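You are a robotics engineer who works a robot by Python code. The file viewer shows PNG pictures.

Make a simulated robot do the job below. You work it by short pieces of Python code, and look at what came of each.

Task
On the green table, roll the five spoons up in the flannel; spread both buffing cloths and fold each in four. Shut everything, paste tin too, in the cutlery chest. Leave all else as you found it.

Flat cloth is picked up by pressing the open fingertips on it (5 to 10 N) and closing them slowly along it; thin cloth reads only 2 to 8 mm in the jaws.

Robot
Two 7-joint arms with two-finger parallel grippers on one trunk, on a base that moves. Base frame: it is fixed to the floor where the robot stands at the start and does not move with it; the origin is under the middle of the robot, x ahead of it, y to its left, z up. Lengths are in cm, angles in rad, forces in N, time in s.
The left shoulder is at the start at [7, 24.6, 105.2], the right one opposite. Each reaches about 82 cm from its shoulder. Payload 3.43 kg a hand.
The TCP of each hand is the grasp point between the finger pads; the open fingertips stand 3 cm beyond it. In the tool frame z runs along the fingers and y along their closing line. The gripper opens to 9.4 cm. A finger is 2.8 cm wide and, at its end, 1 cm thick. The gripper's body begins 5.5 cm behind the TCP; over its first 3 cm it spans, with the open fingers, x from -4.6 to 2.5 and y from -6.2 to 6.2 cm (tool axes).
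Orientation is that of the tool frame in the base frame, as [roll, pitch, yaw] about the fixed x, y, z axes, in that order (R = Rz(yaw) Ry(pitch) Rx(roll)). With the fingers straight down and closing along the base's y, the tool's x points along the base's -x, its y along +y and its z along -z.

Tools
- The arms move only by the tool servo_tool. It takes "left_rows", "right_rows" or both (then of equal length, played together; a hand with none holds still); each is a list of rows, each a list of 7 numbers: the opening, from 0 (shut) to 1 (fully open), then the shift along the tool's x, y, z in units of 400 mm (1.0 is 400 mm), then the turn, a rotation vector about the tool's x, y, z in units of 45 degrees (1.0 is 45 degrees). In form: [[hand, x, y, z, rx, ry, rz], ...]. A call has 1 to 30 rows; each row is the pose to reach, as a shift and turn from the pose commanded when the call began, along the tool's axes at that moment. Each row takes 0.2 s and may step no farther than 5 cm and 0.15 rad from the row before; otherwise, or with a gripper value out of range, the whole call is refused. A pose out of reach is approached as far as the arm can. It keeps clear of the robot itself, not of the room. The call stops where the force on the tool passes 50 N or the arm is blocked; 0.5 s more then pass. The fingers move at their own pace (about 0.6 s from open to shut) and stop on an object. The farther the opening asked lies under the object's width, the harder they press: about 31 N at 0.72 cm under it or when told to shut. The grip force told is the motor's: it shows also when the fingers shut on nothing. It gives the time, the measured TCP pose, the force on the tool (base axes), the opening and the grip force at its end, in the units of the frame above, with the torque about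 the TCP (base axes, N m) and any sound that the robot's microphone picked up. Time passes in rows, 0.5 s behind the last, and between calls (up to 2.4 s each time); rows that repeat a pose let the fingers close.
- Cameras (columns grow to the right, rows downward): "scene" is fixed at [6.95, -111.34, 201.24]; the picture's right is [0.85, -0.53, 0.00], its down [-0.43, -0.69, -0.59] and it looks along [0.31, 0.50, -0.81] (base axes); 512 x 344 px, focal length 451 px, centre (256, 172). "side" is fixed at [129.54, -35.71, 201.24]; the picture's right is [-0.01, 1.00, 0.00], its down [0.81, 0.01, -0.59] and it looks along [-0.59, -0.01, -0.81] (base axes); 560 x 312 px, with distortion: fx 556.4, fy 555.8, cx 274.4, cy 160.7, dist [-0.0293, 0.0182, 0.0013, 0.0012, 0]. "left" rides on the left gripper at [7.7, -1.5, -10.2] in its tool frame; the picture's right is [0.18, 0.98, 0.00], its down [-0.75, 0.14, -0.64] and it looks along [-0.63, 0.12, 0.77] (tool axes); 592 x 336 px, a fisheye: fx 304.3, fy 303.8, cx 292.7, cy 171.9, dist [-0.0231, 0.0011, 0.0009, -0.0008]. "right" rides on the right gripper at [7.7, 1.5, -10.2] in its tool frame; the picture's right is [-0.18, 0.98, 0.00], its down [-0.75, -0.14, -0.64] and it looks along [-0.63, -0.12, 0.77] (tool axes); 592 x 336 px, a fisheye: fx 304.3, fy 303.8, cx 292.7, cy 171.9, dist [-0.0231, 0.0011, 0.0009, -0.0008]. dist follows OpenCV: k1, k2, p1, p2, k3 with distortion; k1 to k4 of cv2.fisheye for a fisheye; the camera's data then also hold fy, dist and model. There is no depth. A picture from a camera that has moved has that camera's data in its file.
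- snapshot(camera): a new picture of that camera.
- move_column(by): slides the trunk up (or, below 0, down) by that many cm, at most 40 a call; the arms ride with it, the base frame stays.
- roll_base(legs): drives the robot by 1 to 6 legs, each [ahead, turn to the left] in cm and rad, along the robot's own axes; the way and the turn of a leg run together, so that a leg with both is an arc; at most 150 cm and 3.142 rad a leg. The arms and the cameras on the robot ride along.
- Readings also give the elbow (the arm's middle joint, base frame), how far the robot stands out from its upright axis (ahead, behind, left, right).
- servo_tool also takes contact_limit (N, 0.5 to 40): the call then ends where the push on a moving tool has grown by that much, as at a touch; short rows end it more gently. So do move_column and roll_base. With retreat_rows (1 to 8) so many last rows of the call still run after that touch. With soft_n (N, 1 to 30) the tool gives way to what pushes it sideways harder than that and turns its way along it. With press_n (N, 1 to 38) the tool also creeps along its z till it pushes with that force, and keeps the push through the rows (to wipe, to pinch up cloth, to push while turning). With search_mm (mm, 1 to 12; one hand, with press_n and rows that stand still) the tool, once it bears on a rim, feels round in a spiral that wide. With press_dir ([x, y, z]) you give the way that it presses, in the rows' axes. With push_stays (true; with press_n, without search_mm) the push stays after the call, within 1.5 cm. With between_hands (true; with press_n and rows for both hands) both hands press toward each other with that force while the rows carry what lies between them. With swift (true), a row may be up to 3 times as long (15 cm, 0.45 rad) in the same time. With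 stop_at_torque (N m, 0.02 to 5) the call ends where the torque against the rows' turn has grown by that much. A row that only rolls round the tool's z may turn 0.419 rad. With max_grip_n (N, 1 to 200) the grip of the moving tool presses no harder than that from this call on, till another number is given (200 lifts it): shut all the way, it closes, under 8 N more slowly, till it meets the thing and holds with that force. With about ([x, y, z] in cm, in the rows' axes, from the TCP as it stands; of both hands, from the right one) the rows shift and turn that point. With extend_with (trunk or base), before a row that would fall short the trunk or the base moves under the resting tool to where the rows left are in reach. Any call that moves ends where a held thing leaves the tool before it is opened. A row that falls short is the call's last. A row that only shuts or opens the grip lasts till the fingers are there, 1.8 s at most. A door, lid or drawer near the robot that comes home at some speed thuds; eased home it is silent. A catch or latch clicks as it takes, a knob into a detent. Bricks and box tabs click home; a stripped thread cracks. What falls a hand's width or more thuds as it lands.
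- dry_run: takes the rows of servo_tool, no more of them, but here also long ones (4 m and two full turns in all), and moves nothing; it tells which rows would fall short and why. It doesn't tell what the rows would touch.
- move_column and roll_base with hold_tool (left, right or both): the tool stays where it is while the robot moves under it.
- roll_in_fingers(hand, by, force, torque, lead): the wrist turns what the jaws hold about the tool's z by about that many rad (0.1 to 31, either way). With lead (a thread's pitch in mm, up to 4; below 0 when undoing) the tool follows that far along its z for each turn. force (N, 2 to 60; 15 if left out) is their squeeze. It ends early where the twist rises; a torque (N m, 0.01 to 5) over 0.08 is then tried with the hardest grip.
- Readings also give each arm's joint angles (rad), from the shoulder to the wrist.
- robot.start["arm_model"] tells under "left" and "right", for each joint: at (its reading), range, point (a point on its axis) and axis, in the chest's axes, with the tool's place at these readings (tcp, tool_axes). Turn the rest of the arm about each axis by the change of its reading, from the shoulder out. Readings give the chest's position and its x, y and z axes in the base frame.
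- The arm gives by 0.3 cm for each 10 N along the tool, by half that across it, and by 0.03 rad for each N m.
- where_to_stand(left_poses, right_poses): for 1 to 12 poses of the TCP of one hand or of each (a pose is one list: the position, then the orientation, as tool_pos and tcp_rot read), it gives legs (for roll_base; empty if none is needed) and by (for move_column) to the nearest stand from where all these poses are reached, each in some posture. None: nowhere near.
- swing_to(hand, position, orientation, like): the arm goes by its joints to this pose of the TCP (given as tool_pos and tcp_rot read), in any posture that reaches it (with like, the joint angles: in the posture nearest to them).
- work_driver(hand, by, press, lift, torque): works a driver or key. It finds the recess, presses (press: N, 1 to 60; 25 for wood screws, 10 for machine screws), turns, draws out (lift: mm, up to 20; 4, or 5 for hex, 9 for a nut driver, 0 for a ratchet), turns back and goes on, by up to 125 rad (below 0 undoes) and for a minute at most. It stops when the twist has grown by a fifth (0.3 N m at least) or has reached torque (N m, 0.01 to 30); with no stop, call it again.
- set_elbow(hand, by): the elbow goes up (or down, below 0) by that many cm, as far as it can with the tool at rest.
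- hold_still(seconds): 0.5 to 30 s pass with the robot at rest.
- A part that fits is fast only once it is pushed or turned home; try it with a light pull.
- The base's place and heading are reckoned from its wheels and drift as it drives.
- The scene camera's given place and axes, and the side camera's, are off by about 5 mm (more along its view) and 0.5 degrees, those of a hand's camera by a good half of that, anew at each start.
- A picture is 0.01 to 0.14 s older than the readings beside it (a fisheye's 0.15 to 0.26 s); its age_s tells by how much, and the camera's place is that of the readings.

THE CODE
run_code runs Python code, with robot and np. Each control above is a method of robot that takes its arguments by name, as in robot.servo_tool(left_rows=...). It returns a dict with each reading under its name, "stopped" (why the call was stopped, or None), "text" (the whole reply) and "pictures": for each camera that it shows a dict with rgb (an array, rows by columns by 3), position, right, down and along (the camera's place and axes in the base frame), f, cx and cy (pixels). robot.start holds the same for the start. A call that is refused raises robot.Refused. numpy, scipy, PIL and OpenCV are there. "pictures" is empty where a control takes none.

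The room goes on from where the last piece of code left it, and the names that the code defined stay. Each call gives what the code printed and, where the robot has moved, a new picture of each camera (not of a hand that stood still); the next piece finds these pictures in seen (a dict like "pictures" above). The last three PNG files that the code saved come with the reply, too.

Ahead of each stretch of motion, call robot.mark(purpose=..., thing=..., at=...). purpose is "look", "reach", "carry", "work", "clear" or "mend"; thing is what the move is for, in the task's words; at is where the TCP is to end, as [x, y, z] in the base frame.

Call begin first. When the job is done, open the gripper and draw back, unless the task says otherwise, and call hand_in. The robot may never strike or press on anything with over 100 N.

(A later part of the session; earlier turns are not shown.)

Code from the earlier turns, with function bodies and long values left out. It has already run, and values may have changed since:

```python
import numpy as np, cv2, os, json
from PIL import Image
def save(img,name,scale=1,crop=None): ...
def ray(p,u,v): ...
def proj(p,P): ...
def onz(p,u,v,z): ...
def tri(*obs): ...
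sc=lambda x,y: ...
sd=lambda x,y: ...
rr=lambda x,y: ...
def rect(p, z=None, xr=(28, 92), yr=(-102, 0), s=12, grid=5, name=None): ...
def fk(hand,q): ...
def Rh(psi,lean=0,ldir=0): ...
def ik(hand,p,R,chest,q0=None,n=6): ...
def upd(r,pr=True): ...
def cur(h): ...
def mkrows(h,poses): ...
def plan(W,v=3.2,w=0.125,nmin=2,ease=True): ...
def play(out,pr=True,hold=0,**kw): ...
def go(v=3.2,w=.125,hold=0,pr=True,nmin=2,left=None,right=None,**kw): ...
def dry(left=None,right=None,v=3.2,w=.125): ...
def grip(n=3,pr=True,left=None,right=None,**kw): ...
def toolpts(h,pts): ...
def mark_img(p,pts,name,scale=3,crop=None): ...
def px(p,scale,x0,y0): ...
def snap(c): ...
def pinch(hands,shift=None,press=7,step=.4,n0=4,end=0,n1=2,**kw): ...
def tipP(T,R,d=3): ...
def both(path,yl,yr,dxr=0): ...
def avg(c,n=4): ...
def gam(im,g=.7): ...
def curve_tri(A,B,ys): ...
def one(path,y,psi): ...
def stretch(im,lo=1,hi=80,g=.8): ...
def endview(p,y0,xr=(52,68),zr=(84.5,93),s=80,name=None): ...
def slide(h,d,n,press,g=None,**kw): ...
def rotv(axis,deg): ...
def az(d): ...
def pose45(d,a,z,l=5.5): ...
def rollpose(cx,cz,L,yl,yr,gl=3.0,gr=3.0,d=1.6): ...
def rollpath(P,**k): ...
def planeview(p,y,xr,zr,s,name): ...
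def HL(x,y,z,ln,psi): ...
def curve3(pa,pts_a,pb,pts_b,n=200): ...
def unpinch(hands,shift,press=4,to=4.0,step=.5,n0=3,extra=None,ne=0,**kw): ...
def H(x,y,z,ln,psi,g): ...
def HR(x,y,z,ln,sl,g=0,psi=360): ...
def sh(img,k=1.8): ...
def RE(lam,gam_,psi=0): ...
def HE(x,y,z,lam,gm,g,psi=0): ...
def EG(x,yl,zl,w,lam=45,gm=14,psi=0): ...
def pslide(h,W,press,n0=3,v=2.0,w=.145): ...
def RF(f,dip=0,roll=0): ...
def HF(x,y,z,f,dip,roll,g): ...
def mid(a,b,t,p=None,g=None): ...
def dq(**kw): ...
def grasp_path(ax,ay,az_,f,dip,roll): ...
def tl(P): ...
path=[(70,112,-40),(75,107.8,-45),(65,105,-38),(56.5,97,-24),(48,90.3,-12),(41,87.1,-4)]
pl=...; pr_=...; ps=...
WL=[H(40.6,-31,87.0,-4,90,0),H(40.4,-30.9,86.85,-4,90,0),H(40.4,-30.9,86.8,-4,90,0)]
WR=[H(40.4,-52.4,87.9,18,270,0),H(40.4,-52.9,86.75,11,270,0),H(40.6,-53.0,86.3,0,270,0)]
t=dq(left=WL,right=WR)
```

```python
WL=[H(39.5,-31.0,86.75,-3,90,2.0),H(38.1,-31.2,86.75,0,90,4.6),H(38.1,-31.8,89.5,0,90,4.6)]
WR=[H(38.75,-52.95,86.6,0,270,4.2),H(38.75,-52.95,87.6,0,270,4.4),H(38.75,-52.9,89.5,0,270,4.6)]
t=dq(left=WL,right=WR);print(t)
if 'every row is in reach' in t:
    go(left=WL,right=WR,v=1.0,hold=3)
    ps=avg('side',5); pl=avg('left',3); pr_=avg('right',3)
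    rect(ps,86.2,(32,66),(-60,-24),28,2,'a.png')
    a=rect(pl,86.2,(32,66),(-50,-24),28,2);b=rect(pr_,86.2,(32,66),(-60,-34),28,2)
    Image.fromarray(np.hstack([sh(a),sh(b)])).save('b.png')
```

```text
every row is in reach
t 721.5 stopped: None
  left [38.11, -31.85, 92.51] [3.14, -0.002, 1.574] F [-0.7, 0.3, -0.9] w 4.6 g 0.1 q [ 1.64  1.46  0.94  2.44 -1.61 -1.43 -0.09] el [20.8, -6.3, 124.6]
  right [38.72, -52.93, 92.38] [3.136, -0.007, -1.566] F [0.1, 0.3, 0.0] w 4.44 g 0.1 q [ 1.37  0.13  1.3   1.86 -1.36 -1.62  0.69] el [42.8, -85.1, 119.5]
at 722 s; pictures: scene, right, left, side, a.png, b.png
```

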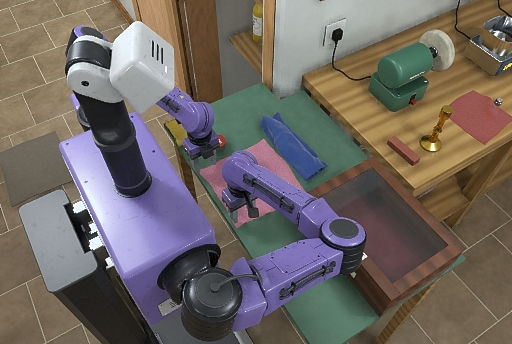

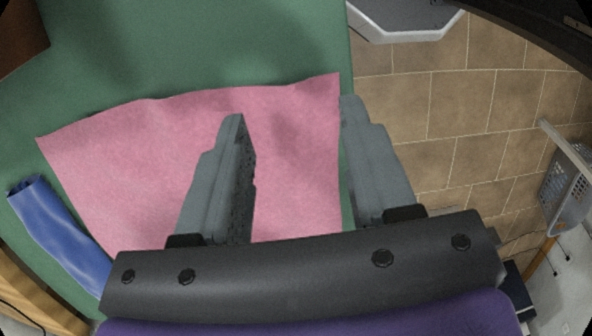

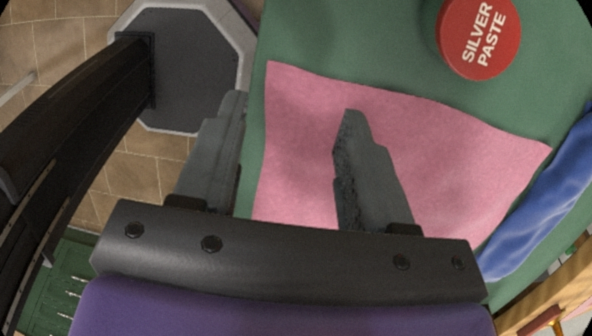

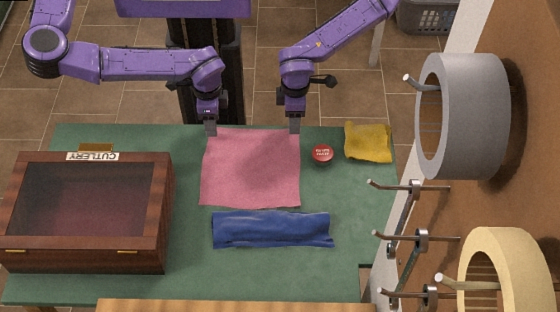

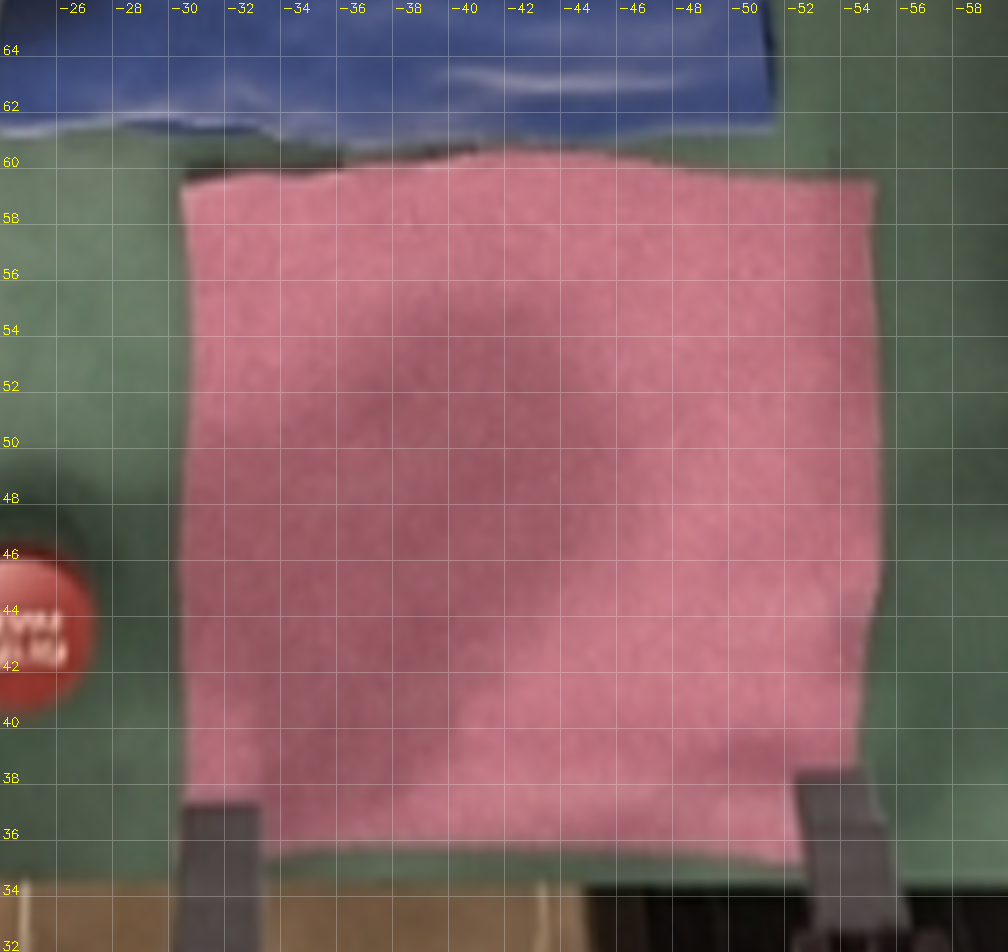

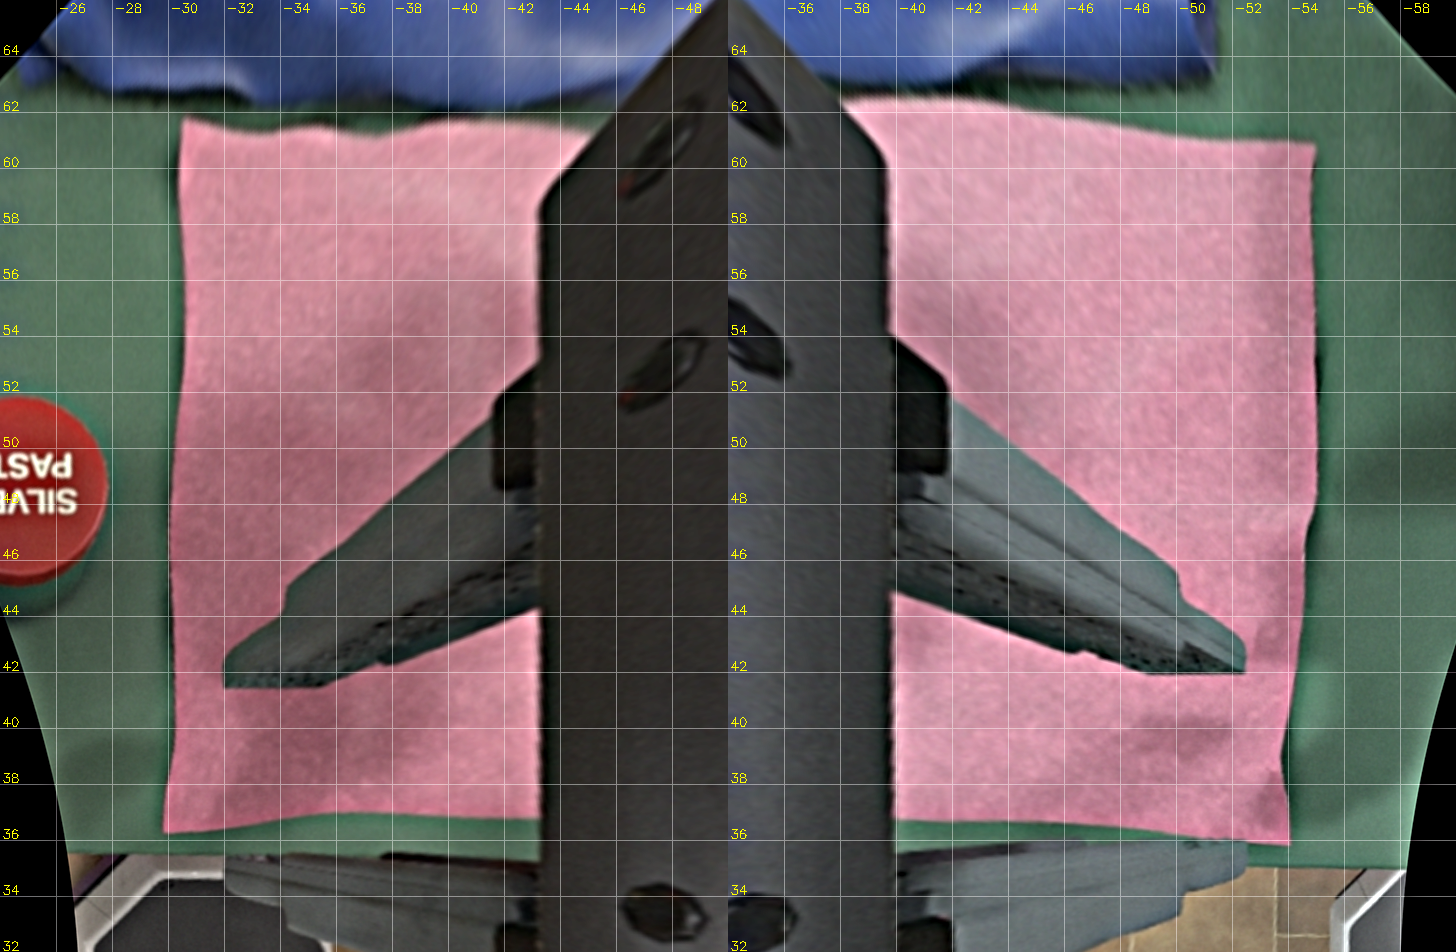

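```python
robot.mark(purpose='reach',thing='pink buffing cloth',at=[39.15,-31.6,89.3])
WL=[H(39.15,-31.65,86.35,0,88,4.7)];WR=[H(38.85,-52.3,86.35,0,273,4.7)]
t=dq(left=WL,right=WR);print(t)
if 'every row is in reach' in t:
    go(left=WL,right=WR,v=1.8)
    pl=avg('left',3); pr_=avg('right',3)
    a=rect(pl,86.2,(33,46),(-39,-27),50,1);b=rect(pr_,86.2,(33,46),(-57,-45),50,1)
    Image.fromarray(np.hstack([sh(a),sh(b)])).save('b.png')
```

```text
every row is in reach
t 722.8 stopped: None
  left [39.16, -31.69, 89.38] [-3.14, -0.004, 1.536] F [-1.1, 0.5, 0.2] w 4.6 g 0.0 q [ 1.59  1.37  0.9   2.34 -1.68 -1.32 -0.15] el [23.2, -6.9, 124.3]
  right [38.89, -52.3, 89.36] [-3.138, 0.003, -1.517] F [0.0, 0.2, 0.4] w 4.74 g 0.0 q [ 1.31  0.1   1.27  1.8  -1.45 -1.57  0.61] el [42.3, -84.5, 117.51]
at 723 s; pictures: scene, right, left, side, b.png
```

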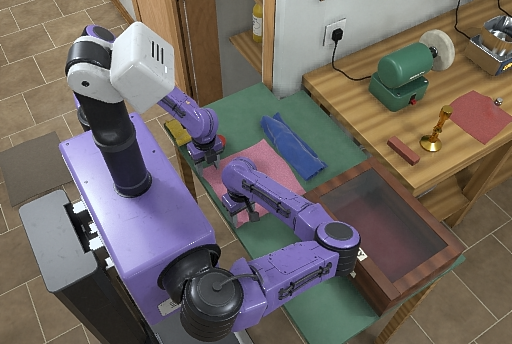

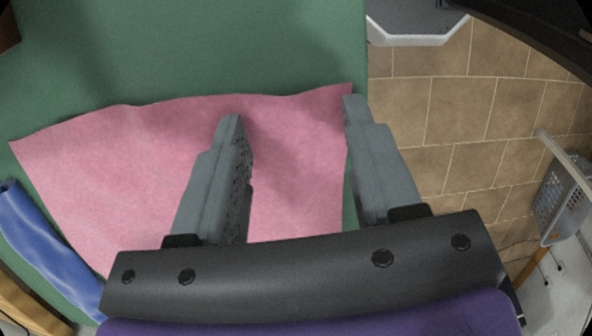

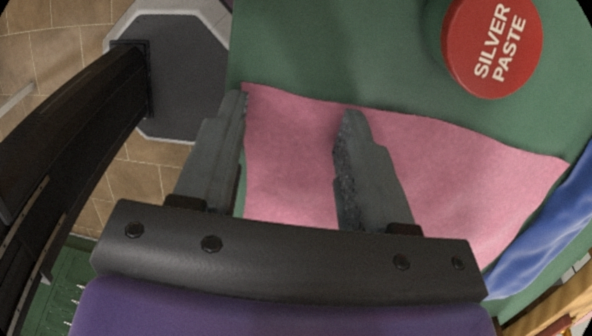

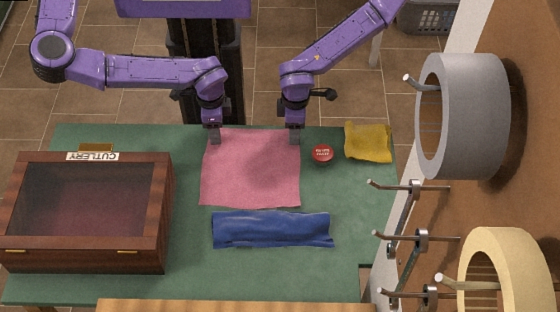

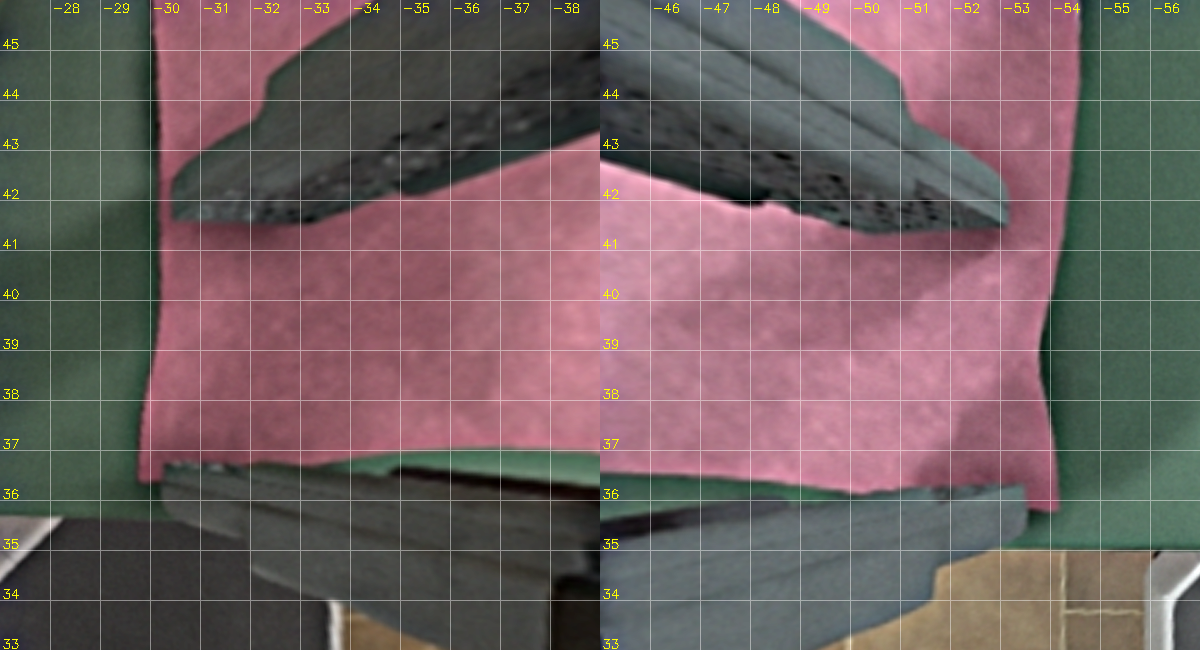

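```python
robot.mark(purpose='work',thing='pink buffing cloth',at=[40.3,-31.7,89.1])
r=pinch(['left','right'],{'left':[1.2,0,0],'right':[1.2,.06,0]},press=7)
pl=avg('left',3); pr_=avg('right',3); ps=avg('side',4)
a=cv2.resize(sh(pl['rgb'])[60:180,220:380],None,fx=5,fy=5,interpolation=cv2.INTER_CUBIC)
b=cv2.resize(sh(pr_['rgb'])[60:180,210:370],None,fx=5,fy=5,interpolation=cv2.INTER_CUBIC)
Image.fromarray(np.hstack([a,b])).save('b.png')
save(sh(ps['rgb']),'s.png',10,(190,110,315,215))
```

```text
t 726.2 stopped: None
  left [40.16, -31.73, 89.11] [-3.142, 0.002, 1.531] F [-3.1, -0.2, 5.8] w 0.28 g 13.0 q [ 1.59  1.34  0.9   2.3  -1.66 -1.3  -0.17] el [24.1, -7.2, 124.3]
  right [39.93, -52.17, 89.18] [-3.141, 0.005, -1.52] F [-1.3, 1.3, 7.0] w 0.28 g 16.5 q [ 1.31  0.1   1.27  1.76 -1.44 -1.56  0.57] el [42.4, -84.4, 117.69]
at 726 s; pictures: scene, right, left, side, b.png, s.png
```

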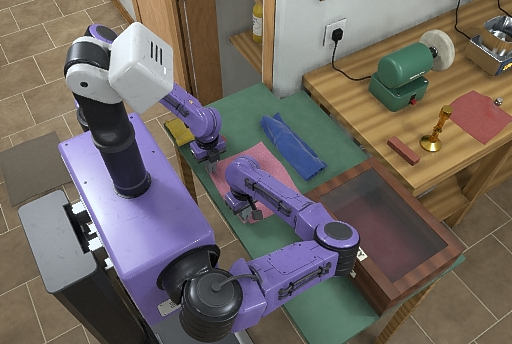

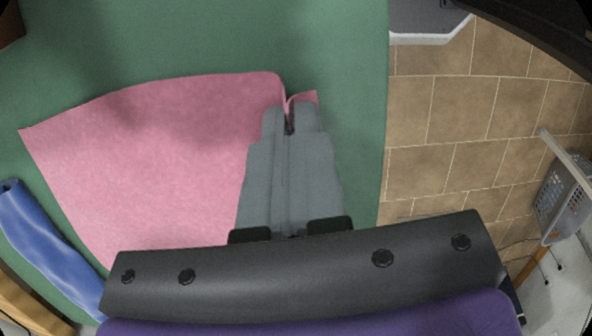

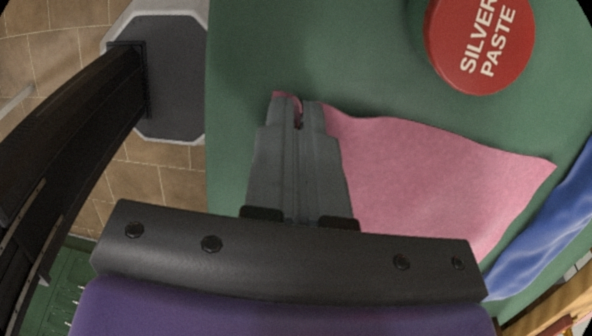

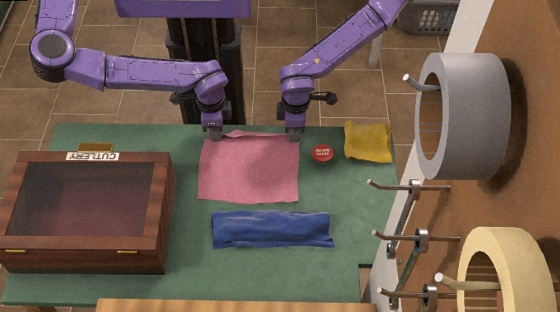

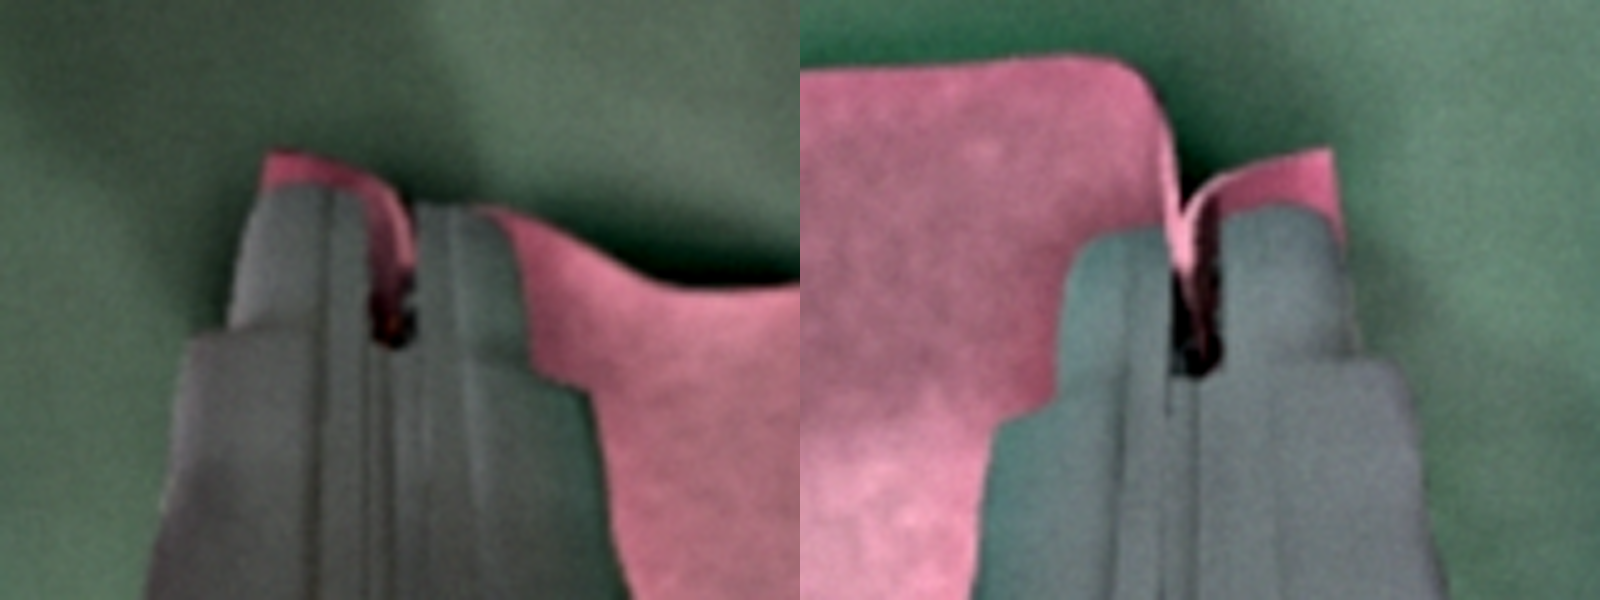

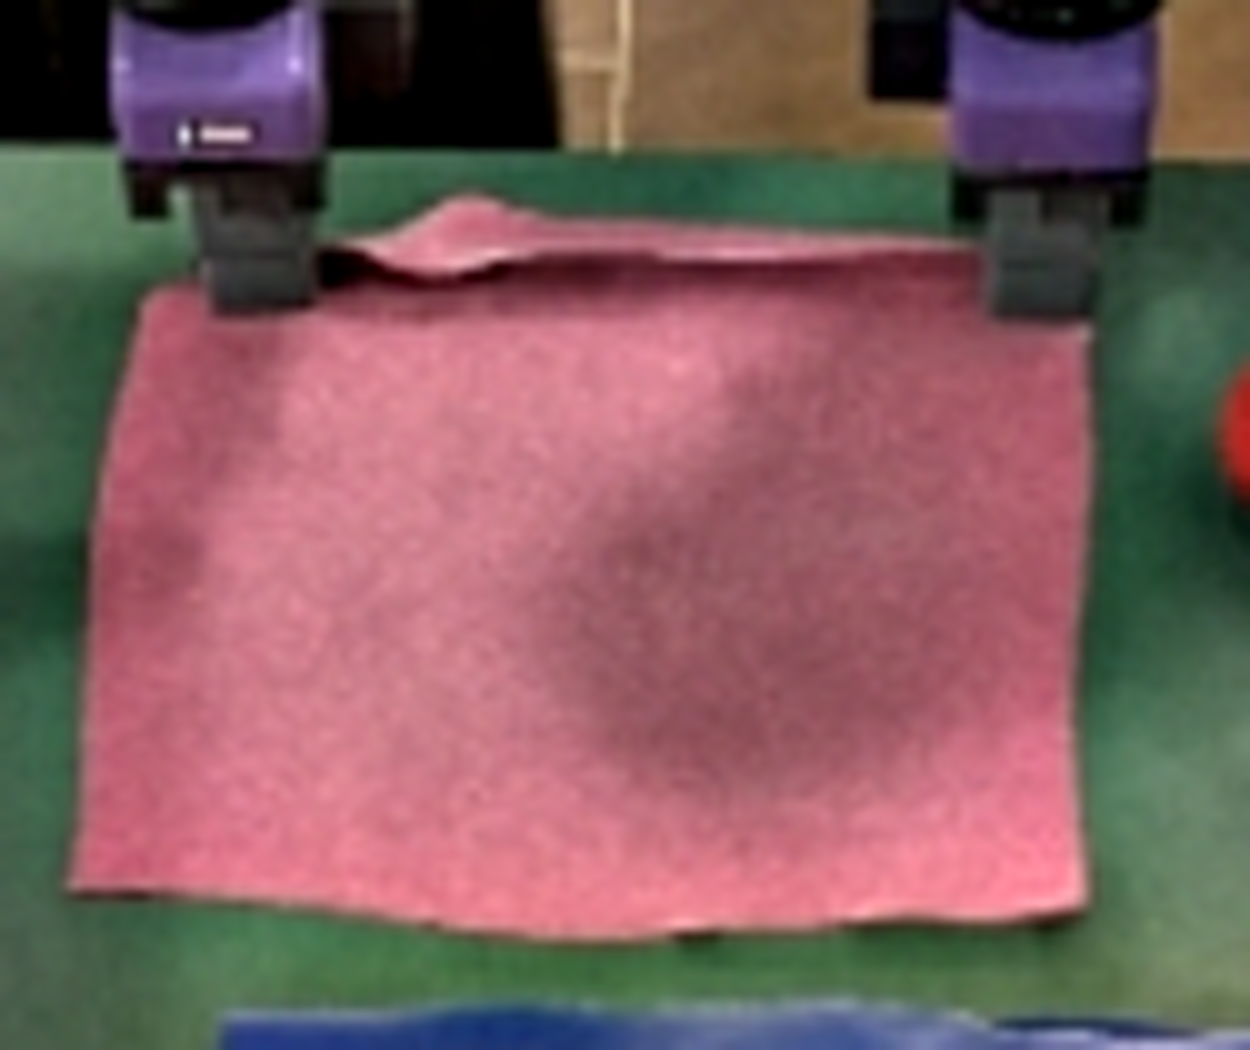

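```python
rect(ps,86.2,(32,66),(-60,-24),28,2,'a.png')
a=rect(pl,86.2,(32,66),(-50,-24),28,2);b=rect(pr_,86.2,(32,66),(-60,-34),28,2)
Image.fromarray(np.hstack([sh(a),sh(b)])).save('b.png')
print('FL',tri((ps,190+1088/10-.45,110+905/10-.45),(pl,556,166)))
print('FR',tri((ps,190+68/10-.45,110+890/10-.45),(pr_,18,130)))
```

```text
FL (array([ 58.7 , -30.83,  87.29]), [0.17, 0.17])
FR (array([ 58.25, -55.65,  86.76]), [0.02, 0.02])
at 726 s; pictures: a.png, b.png
```

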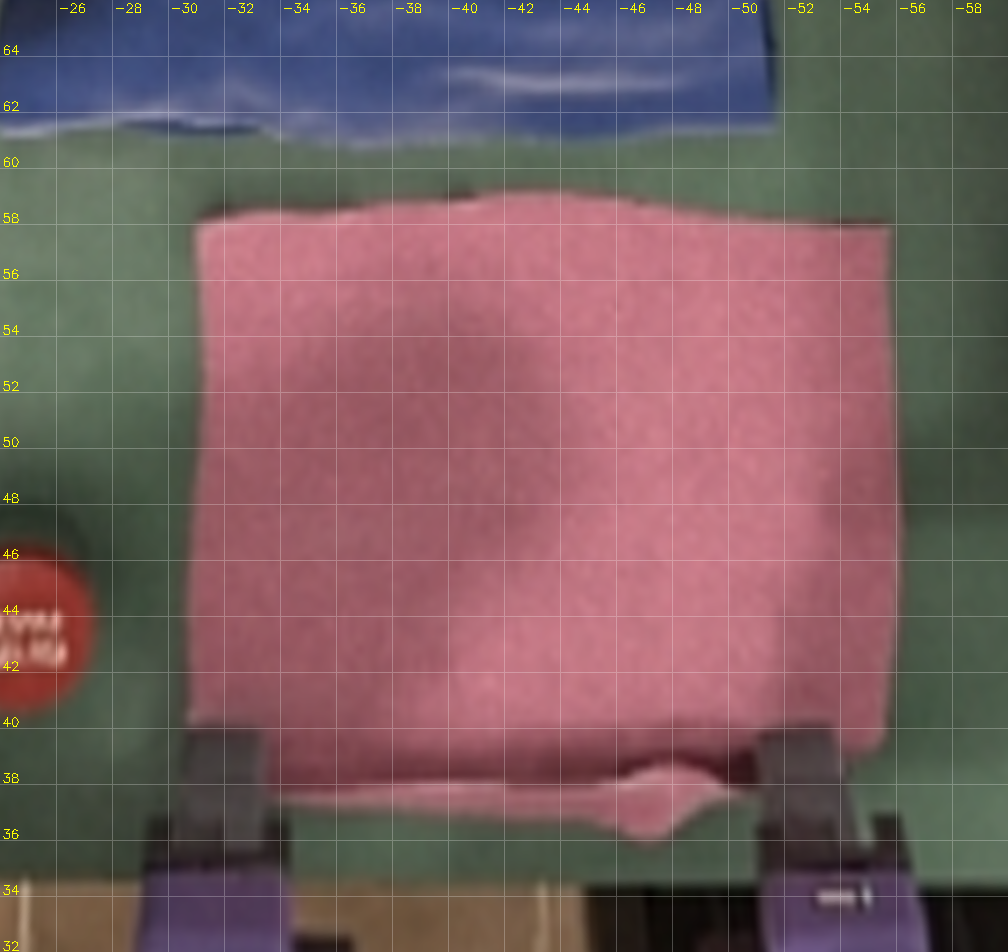

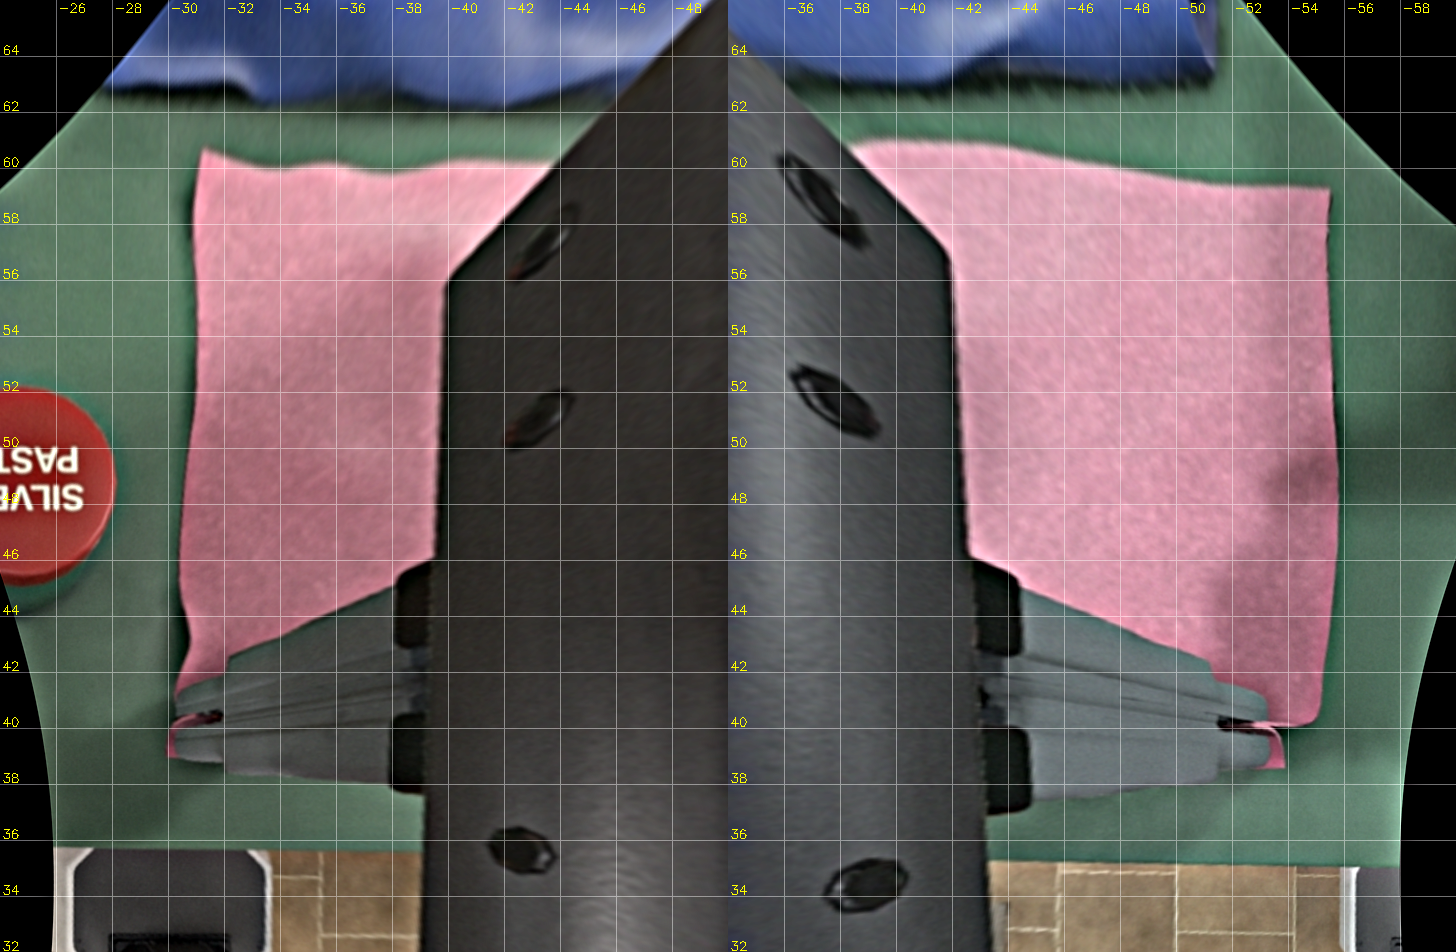

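```python
robot.mark(purpose='work',thing='pink buffing cloth',at=[54.5,-32.5,90.6])
path=[(41.1,89.4,0,0),(43.4,91.9,5,.2),(46.7,92.8,12,.45),(50,92.0,19,.7),(52.4,89.9,25,.9),(53.3,87.9,28,1)]
WL=[H(x+.1,-31.73-.75*k,z,ln,88+2*k,0) for x,z,ln,k in path]
WR=[HR(x-.2,-52.17-.9*k,z,ln,14*min(1,k*1.3),0,273-3*k) for x,z,ln,k in path]
for P,R,_ in WR: print((P+R@np.array([10.2,1.5,-8])).round(1),(P+R@np.array([10.2,1.5,-12])).round(1))
t=dq(left=WL,right=WR);print(t)
if 'every row is in reach' in t:
    go(left=WL,right=WR,v=1.8,hold=1)
    pl=avg('left',3); pr_=avg('right',3); ps=avg('side',4)
    a=cv2.resize(sh(pl['rgb'])[20:240,150:450],None,fx=3,fy=3,interpolation=cv2.INTER_CUBIC)
    b=cv2.resize(sh(pr_['rgb'])[20:240,140:440],None,fx=3,fy=3,interpolation=cv2.INTER_CUBIC)
    Image.fromarray(np.hstack([a,b])).save('b.png')
    rect(ps,86.3,(38,66),(-60,-24),28,2,'a.png')
```

```text
[ 39.9 -62.4 100.4] [ 39.9 -62.4 104.4]
[ 43.1 -61.9 103.6] [ 43.5 -61.6 107.6]
[ 47.9 -61.1 105.1] [ 48.7 -60.6 109. ]
[ 52.8 -60.3 104.7] [ 54.  -59.5 108.4]
[ 56.4 -60.2 102.4] [ 58.1 -59.3 105.9]
[ 57.9 -60.3 100.2] [ 59.8 -59.3 103.6]
right hand would fall short: row 7, 8 (row 7: joint 2 at its end (1 is at the shoulder); short by 0.6 cm and 0.017 rad; the last pose is in reach with the trunk moved by -10.0 cm; with extend_with the robot looks for a place from which the rows are in reach)
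at 726 s; pictures: scene, side
```

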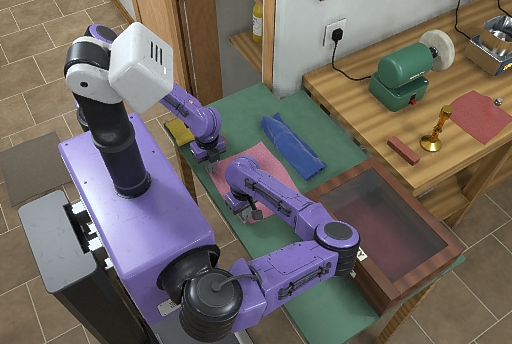

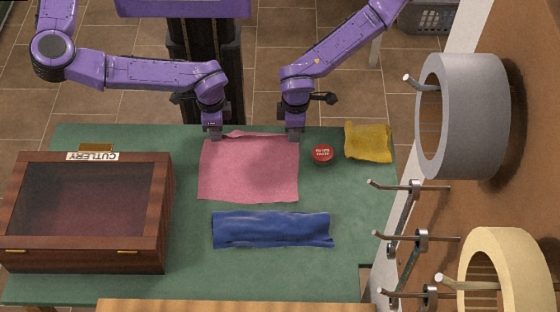

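```python
WR=[HR(x-.2,-52.17-.9*k,z,ln*.75,12*min(1,k*1.3),0,273-3*k) for x,z,ln,k in path]
for P,R,_ in WR: print((P+R@np.array([10.2,1.5,-8])).round(1))
t=dq(left=WL,right=WR);print(t)
if 'every row is in reach' in t:
    go(left=WL,right=WR,v=1.8,hold=1)
    pl=avg('left',3); pr_=avg('right',3); ps=avg('side',4)
    a=cv2.resize(sh(pl['rgb'])[20:240,150:450],None,fx=3,fy=3,interpolation=cv2.INTER_CUBIC)
    b=cv2.resize(sh(pr_['rgb'])[20:240,140:440],None,fx=3,fy=3,interpolation=cv2.INTER_CUBIC)
    Image.fromarray(np.hstack([a,b])).save('b.png')
    rect(ps,86.3,(38,66),(-60,-24),28,2,'a.png')
```

```text
[ 39.9 -62.4 100.4]
[ 42.9 -62.  103.5]
[ 47.2 -61.4 105. ]
[ 51.6 -60.8 104.7]
[ 55.  -60.7 102.6]
[ 56.3 -60.8 100.5]
every row is in reach
t 729.4 stopped: None
  left [55.03, -32.39, 90.26] [-2.651, 0.0, 1.573] F [-0.8, -0.7, 1.1] w 0.28 g 12.4 q [ 1.54  0.71  1.04  1.34 -0.64 -1.74 -0.51] el [38.7, -18.1, 123.9]
  right [54.26, -52.4, 90.37] [2.772, -0.195, -1.492] F [-0.1, 0.3, 0.5] w 0.28 g 16.0 q [ 1.28 -0.3   1.34  0.62 -0.78 -2.03  0.  ] el [40.1, -72.8, 117.8]
at 729 s; pictures: scene, right, left, side, b.png, a.png
```

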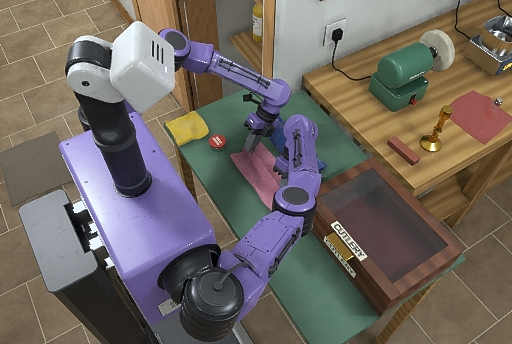

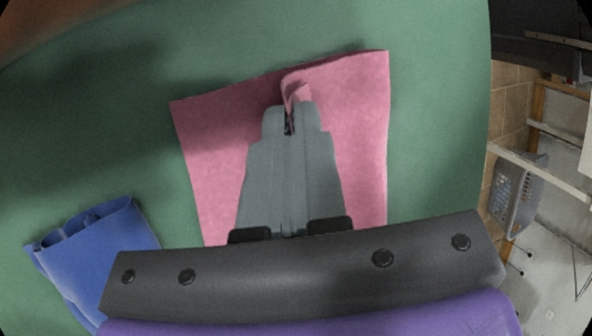

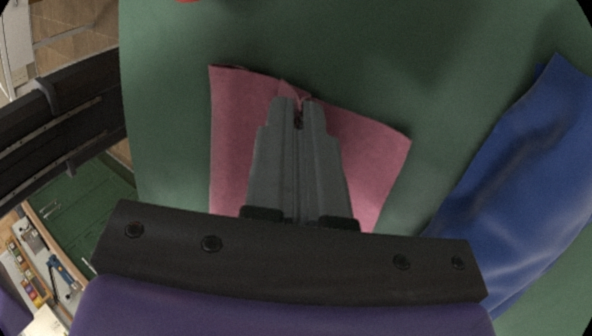

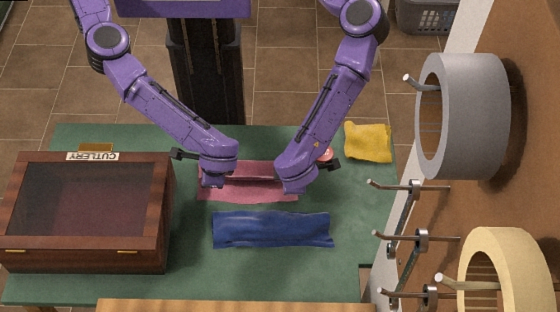

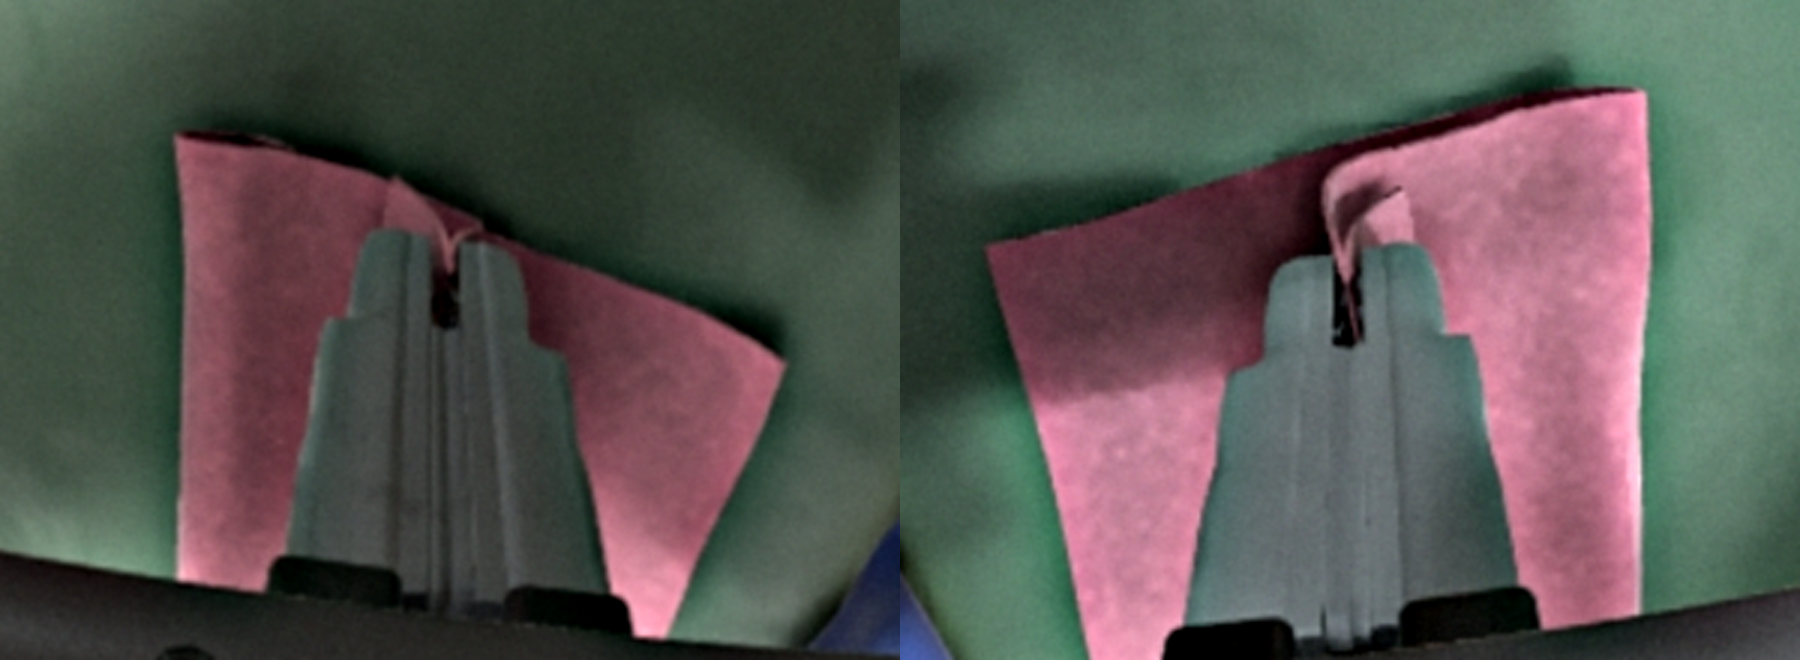

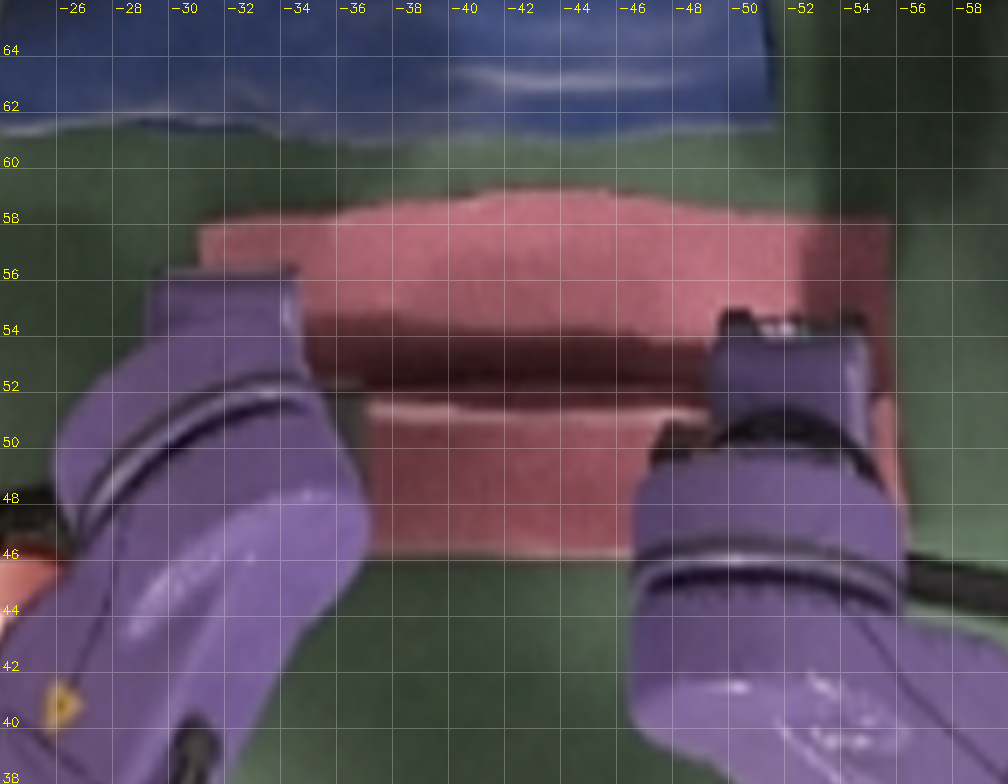

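```python
def NF(h,xn,y,zn,ln,w,sl=12):
    a=np.radians(ln);x=xn+w/2*np.cos(a);z=zn-w/2*np.sin(a)
    return H(x,y,z,ln,90,w) if h=='left' else HR(x,y,z,ln,sl,w,270)
WL=[NF('left',53.2,-32.4,87.9,14,2.2),NF('left',52.6,-32.4,87.6,0,4.4),NF('left',51.3,-32.4,87.0,-10,6)]
WR=[NF('right',52.9,-53.1,88.0,10,2.2),NF('right',52.4,-53.1,87.7,0,4.4),NF('right',51.1,-53.1,87.2,-10,6)]
t=dq(left=WL,right=WR);print(t)
if 'every row is in reach' in t:
    go(left=WL,right=WR,v=1.5,hold=1)
    pl=avg('left',3); pr_=avg('right',3); ps=avg('side',4)
    a=cv2.resize(sh(pl['rgb'])[20:240,150:450],None,fx=3,fy=3,interpolation=cv2.INTER_CUBIC)
    b=cv2.resize(sh(pr_['rgb'])[20:240,140:440],None,fx=3,fy=3,interpolation=cv2.INTER_CUBIC)
    Image.fromarray(np.hstack([a,b])).save('b.png')
    rect(ps,86.3,(38,66),(-60,-24),28,2,'a.png')
```

```text
every row is in reach
t 731.4 stopped: None
  left [53.73, -32.38, 90.45] [2.972, -0.003, 1.578] F [0.1, 0.5, -0.1] w 5.98 g 0.0 q [ 1.62  1.09  1.    1.98 -1.61 -1.17 -0.22] el [30.9, -10.4, 125.2]
  right [53.59, -52.54, 90.55] [-2.962, -0.206, -1.611] F [0.7, 0.4, 0.4] w 5.98 g 0.1 q [ 1.44 -0.09  1.2   1.31 -1.31 -1.65  0.43] el [42.7, -78.9, 121.3]
at 731 s; pictures: scene, right, left, side, b.png, a.png
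```

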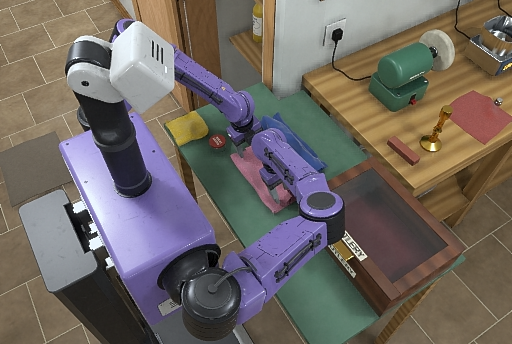

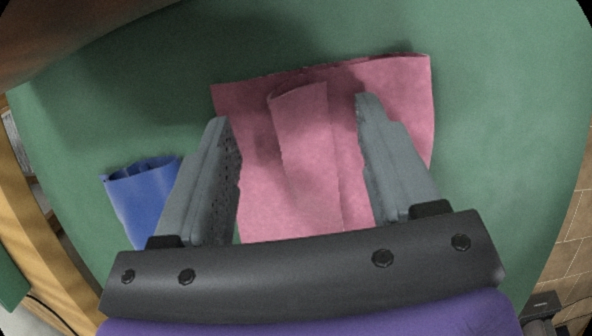

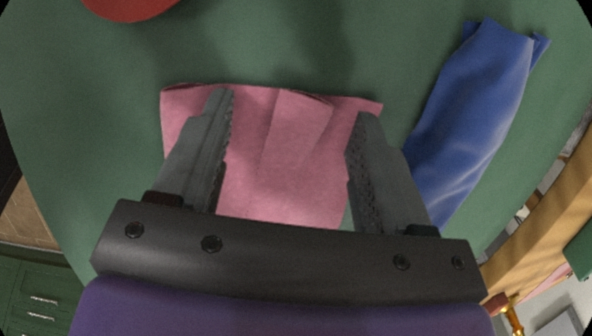

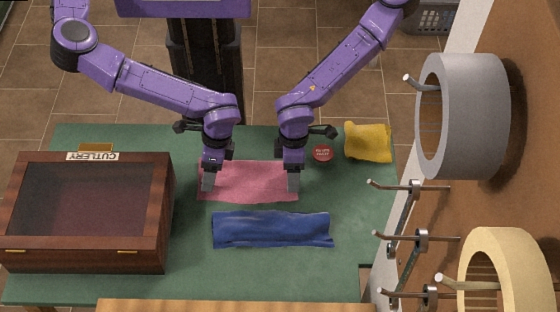

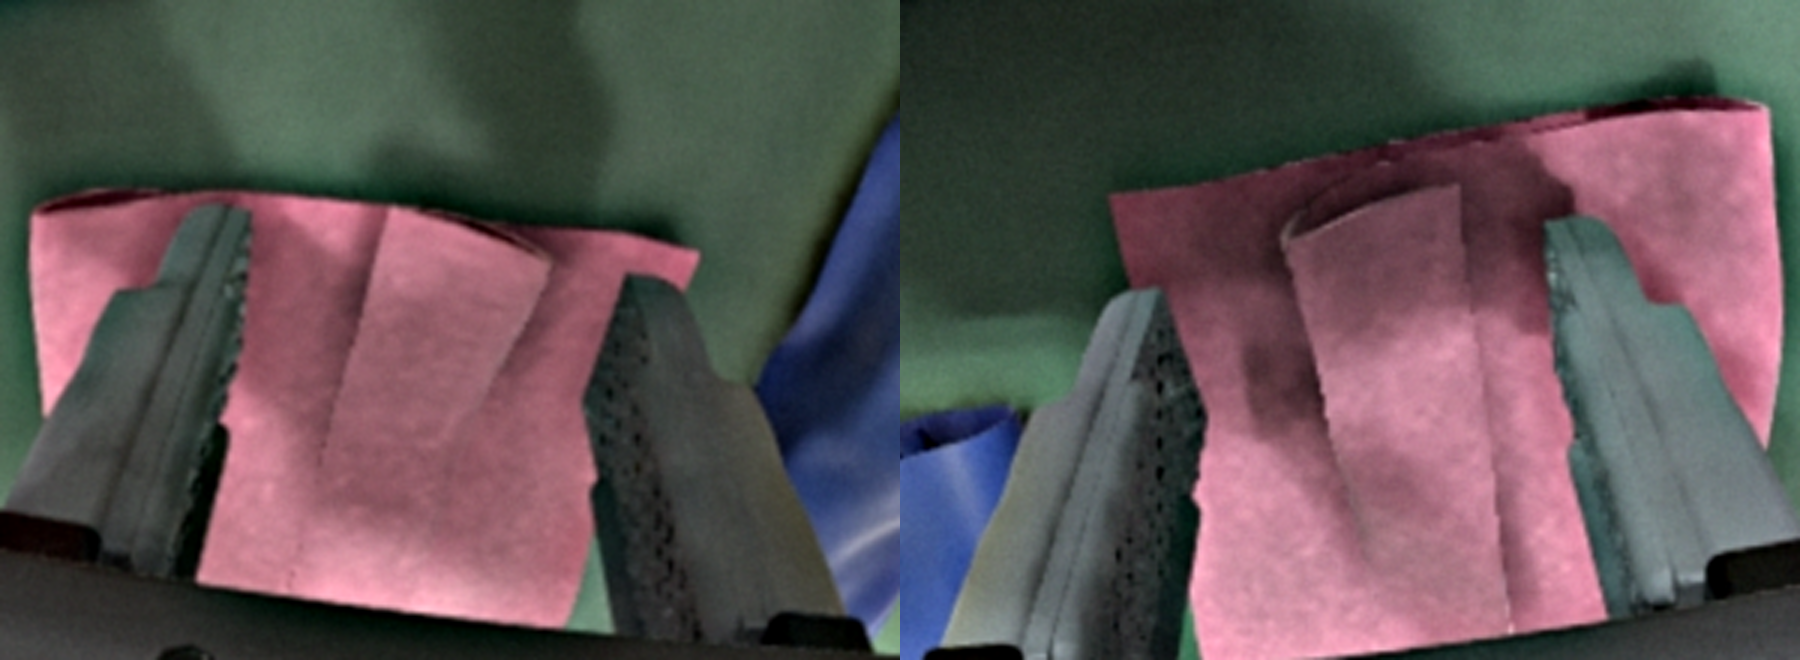

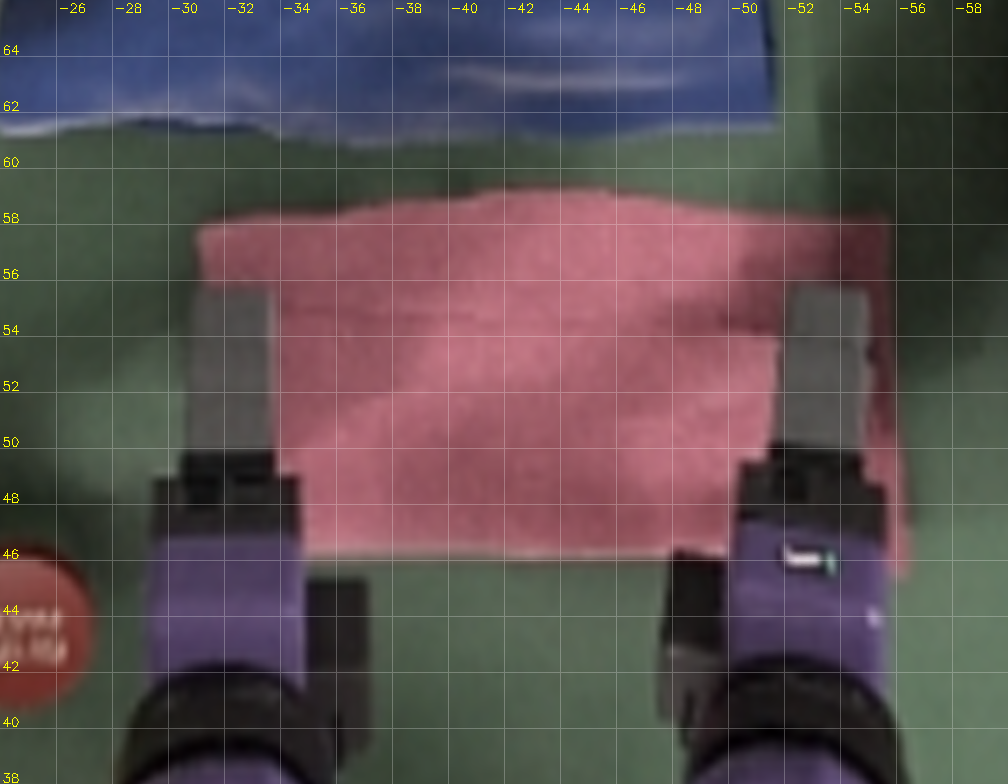

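```python
a=rect(pl,86.6,(44,62),(-42,-28),40,1);b=rect(pr_,86.6,(44,62),(-58,-44),40,1)
Image.fromarray(np.hstack([sh(a),sh(b)])).save('b0.png')
WL=[NF('left',52.0,-32.4,86.5,-12,6),NF('left',53.4,-32.4,86.47,-12,5.6),NF('left',55.0,-32.4,86.55,-12,4.8)]
WR=[NF('right',51.7,-52.3,86.65,-12,6,8),NF('right',53.0,-52.3,86.6,-12,5.6,8),NF('right',54.6,-52.3,86.68,-12,4.8,8)]
t=dq(left=WL,right=WR);print(t)
if 'every row is in reach' in t:
    go(left=WL,right=WR,v=.7)
    pl=avg('left',3); pr_=avg('right',3); ps=avg('side',4)
    a=cv2.resize(sh(pl['rgb'])[20:240,150:450],None,fx=3,fy=3,interpolation=cv2.INTER_CUBIC)
    b=cv2.resize(sh(pr_['rgb'])[20:240,140:440],None,fx=3,fy=3,interpolation=cv2.INTER_CUBIC)
    Image.fromarray(np.hstack([a,b])).save('b.png')
    rect(ps,86.3,(38,66),(-60,-24),28,2,'a.png')
```

```text
every row is in reach
t 733.6 stopped: None
  left [56.74, -32.41, 89.95] [2.929, 0.003, 1.569] F [-0.9, 0.9, -0.2] w 4.67 g 0.0 q [ 1.61  1.03  1.02  1.88 -1.63 -1.1  -0.27] el [32.3, -11.4, 125.0]
  right [56.29, -51.9, 90.14] [-2.934, -0.14, -1.599] F [-0.2, 0.4, 0.6] w 4.95 g 0.0 q [ 1.41 -0.08  1.23  1.24 -1.4  -1.56  0.32] el [42.6, -79.1, 120.5]
at 734 s; pictures: scene, right, left, side, b0.png, b.png, a.png
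```

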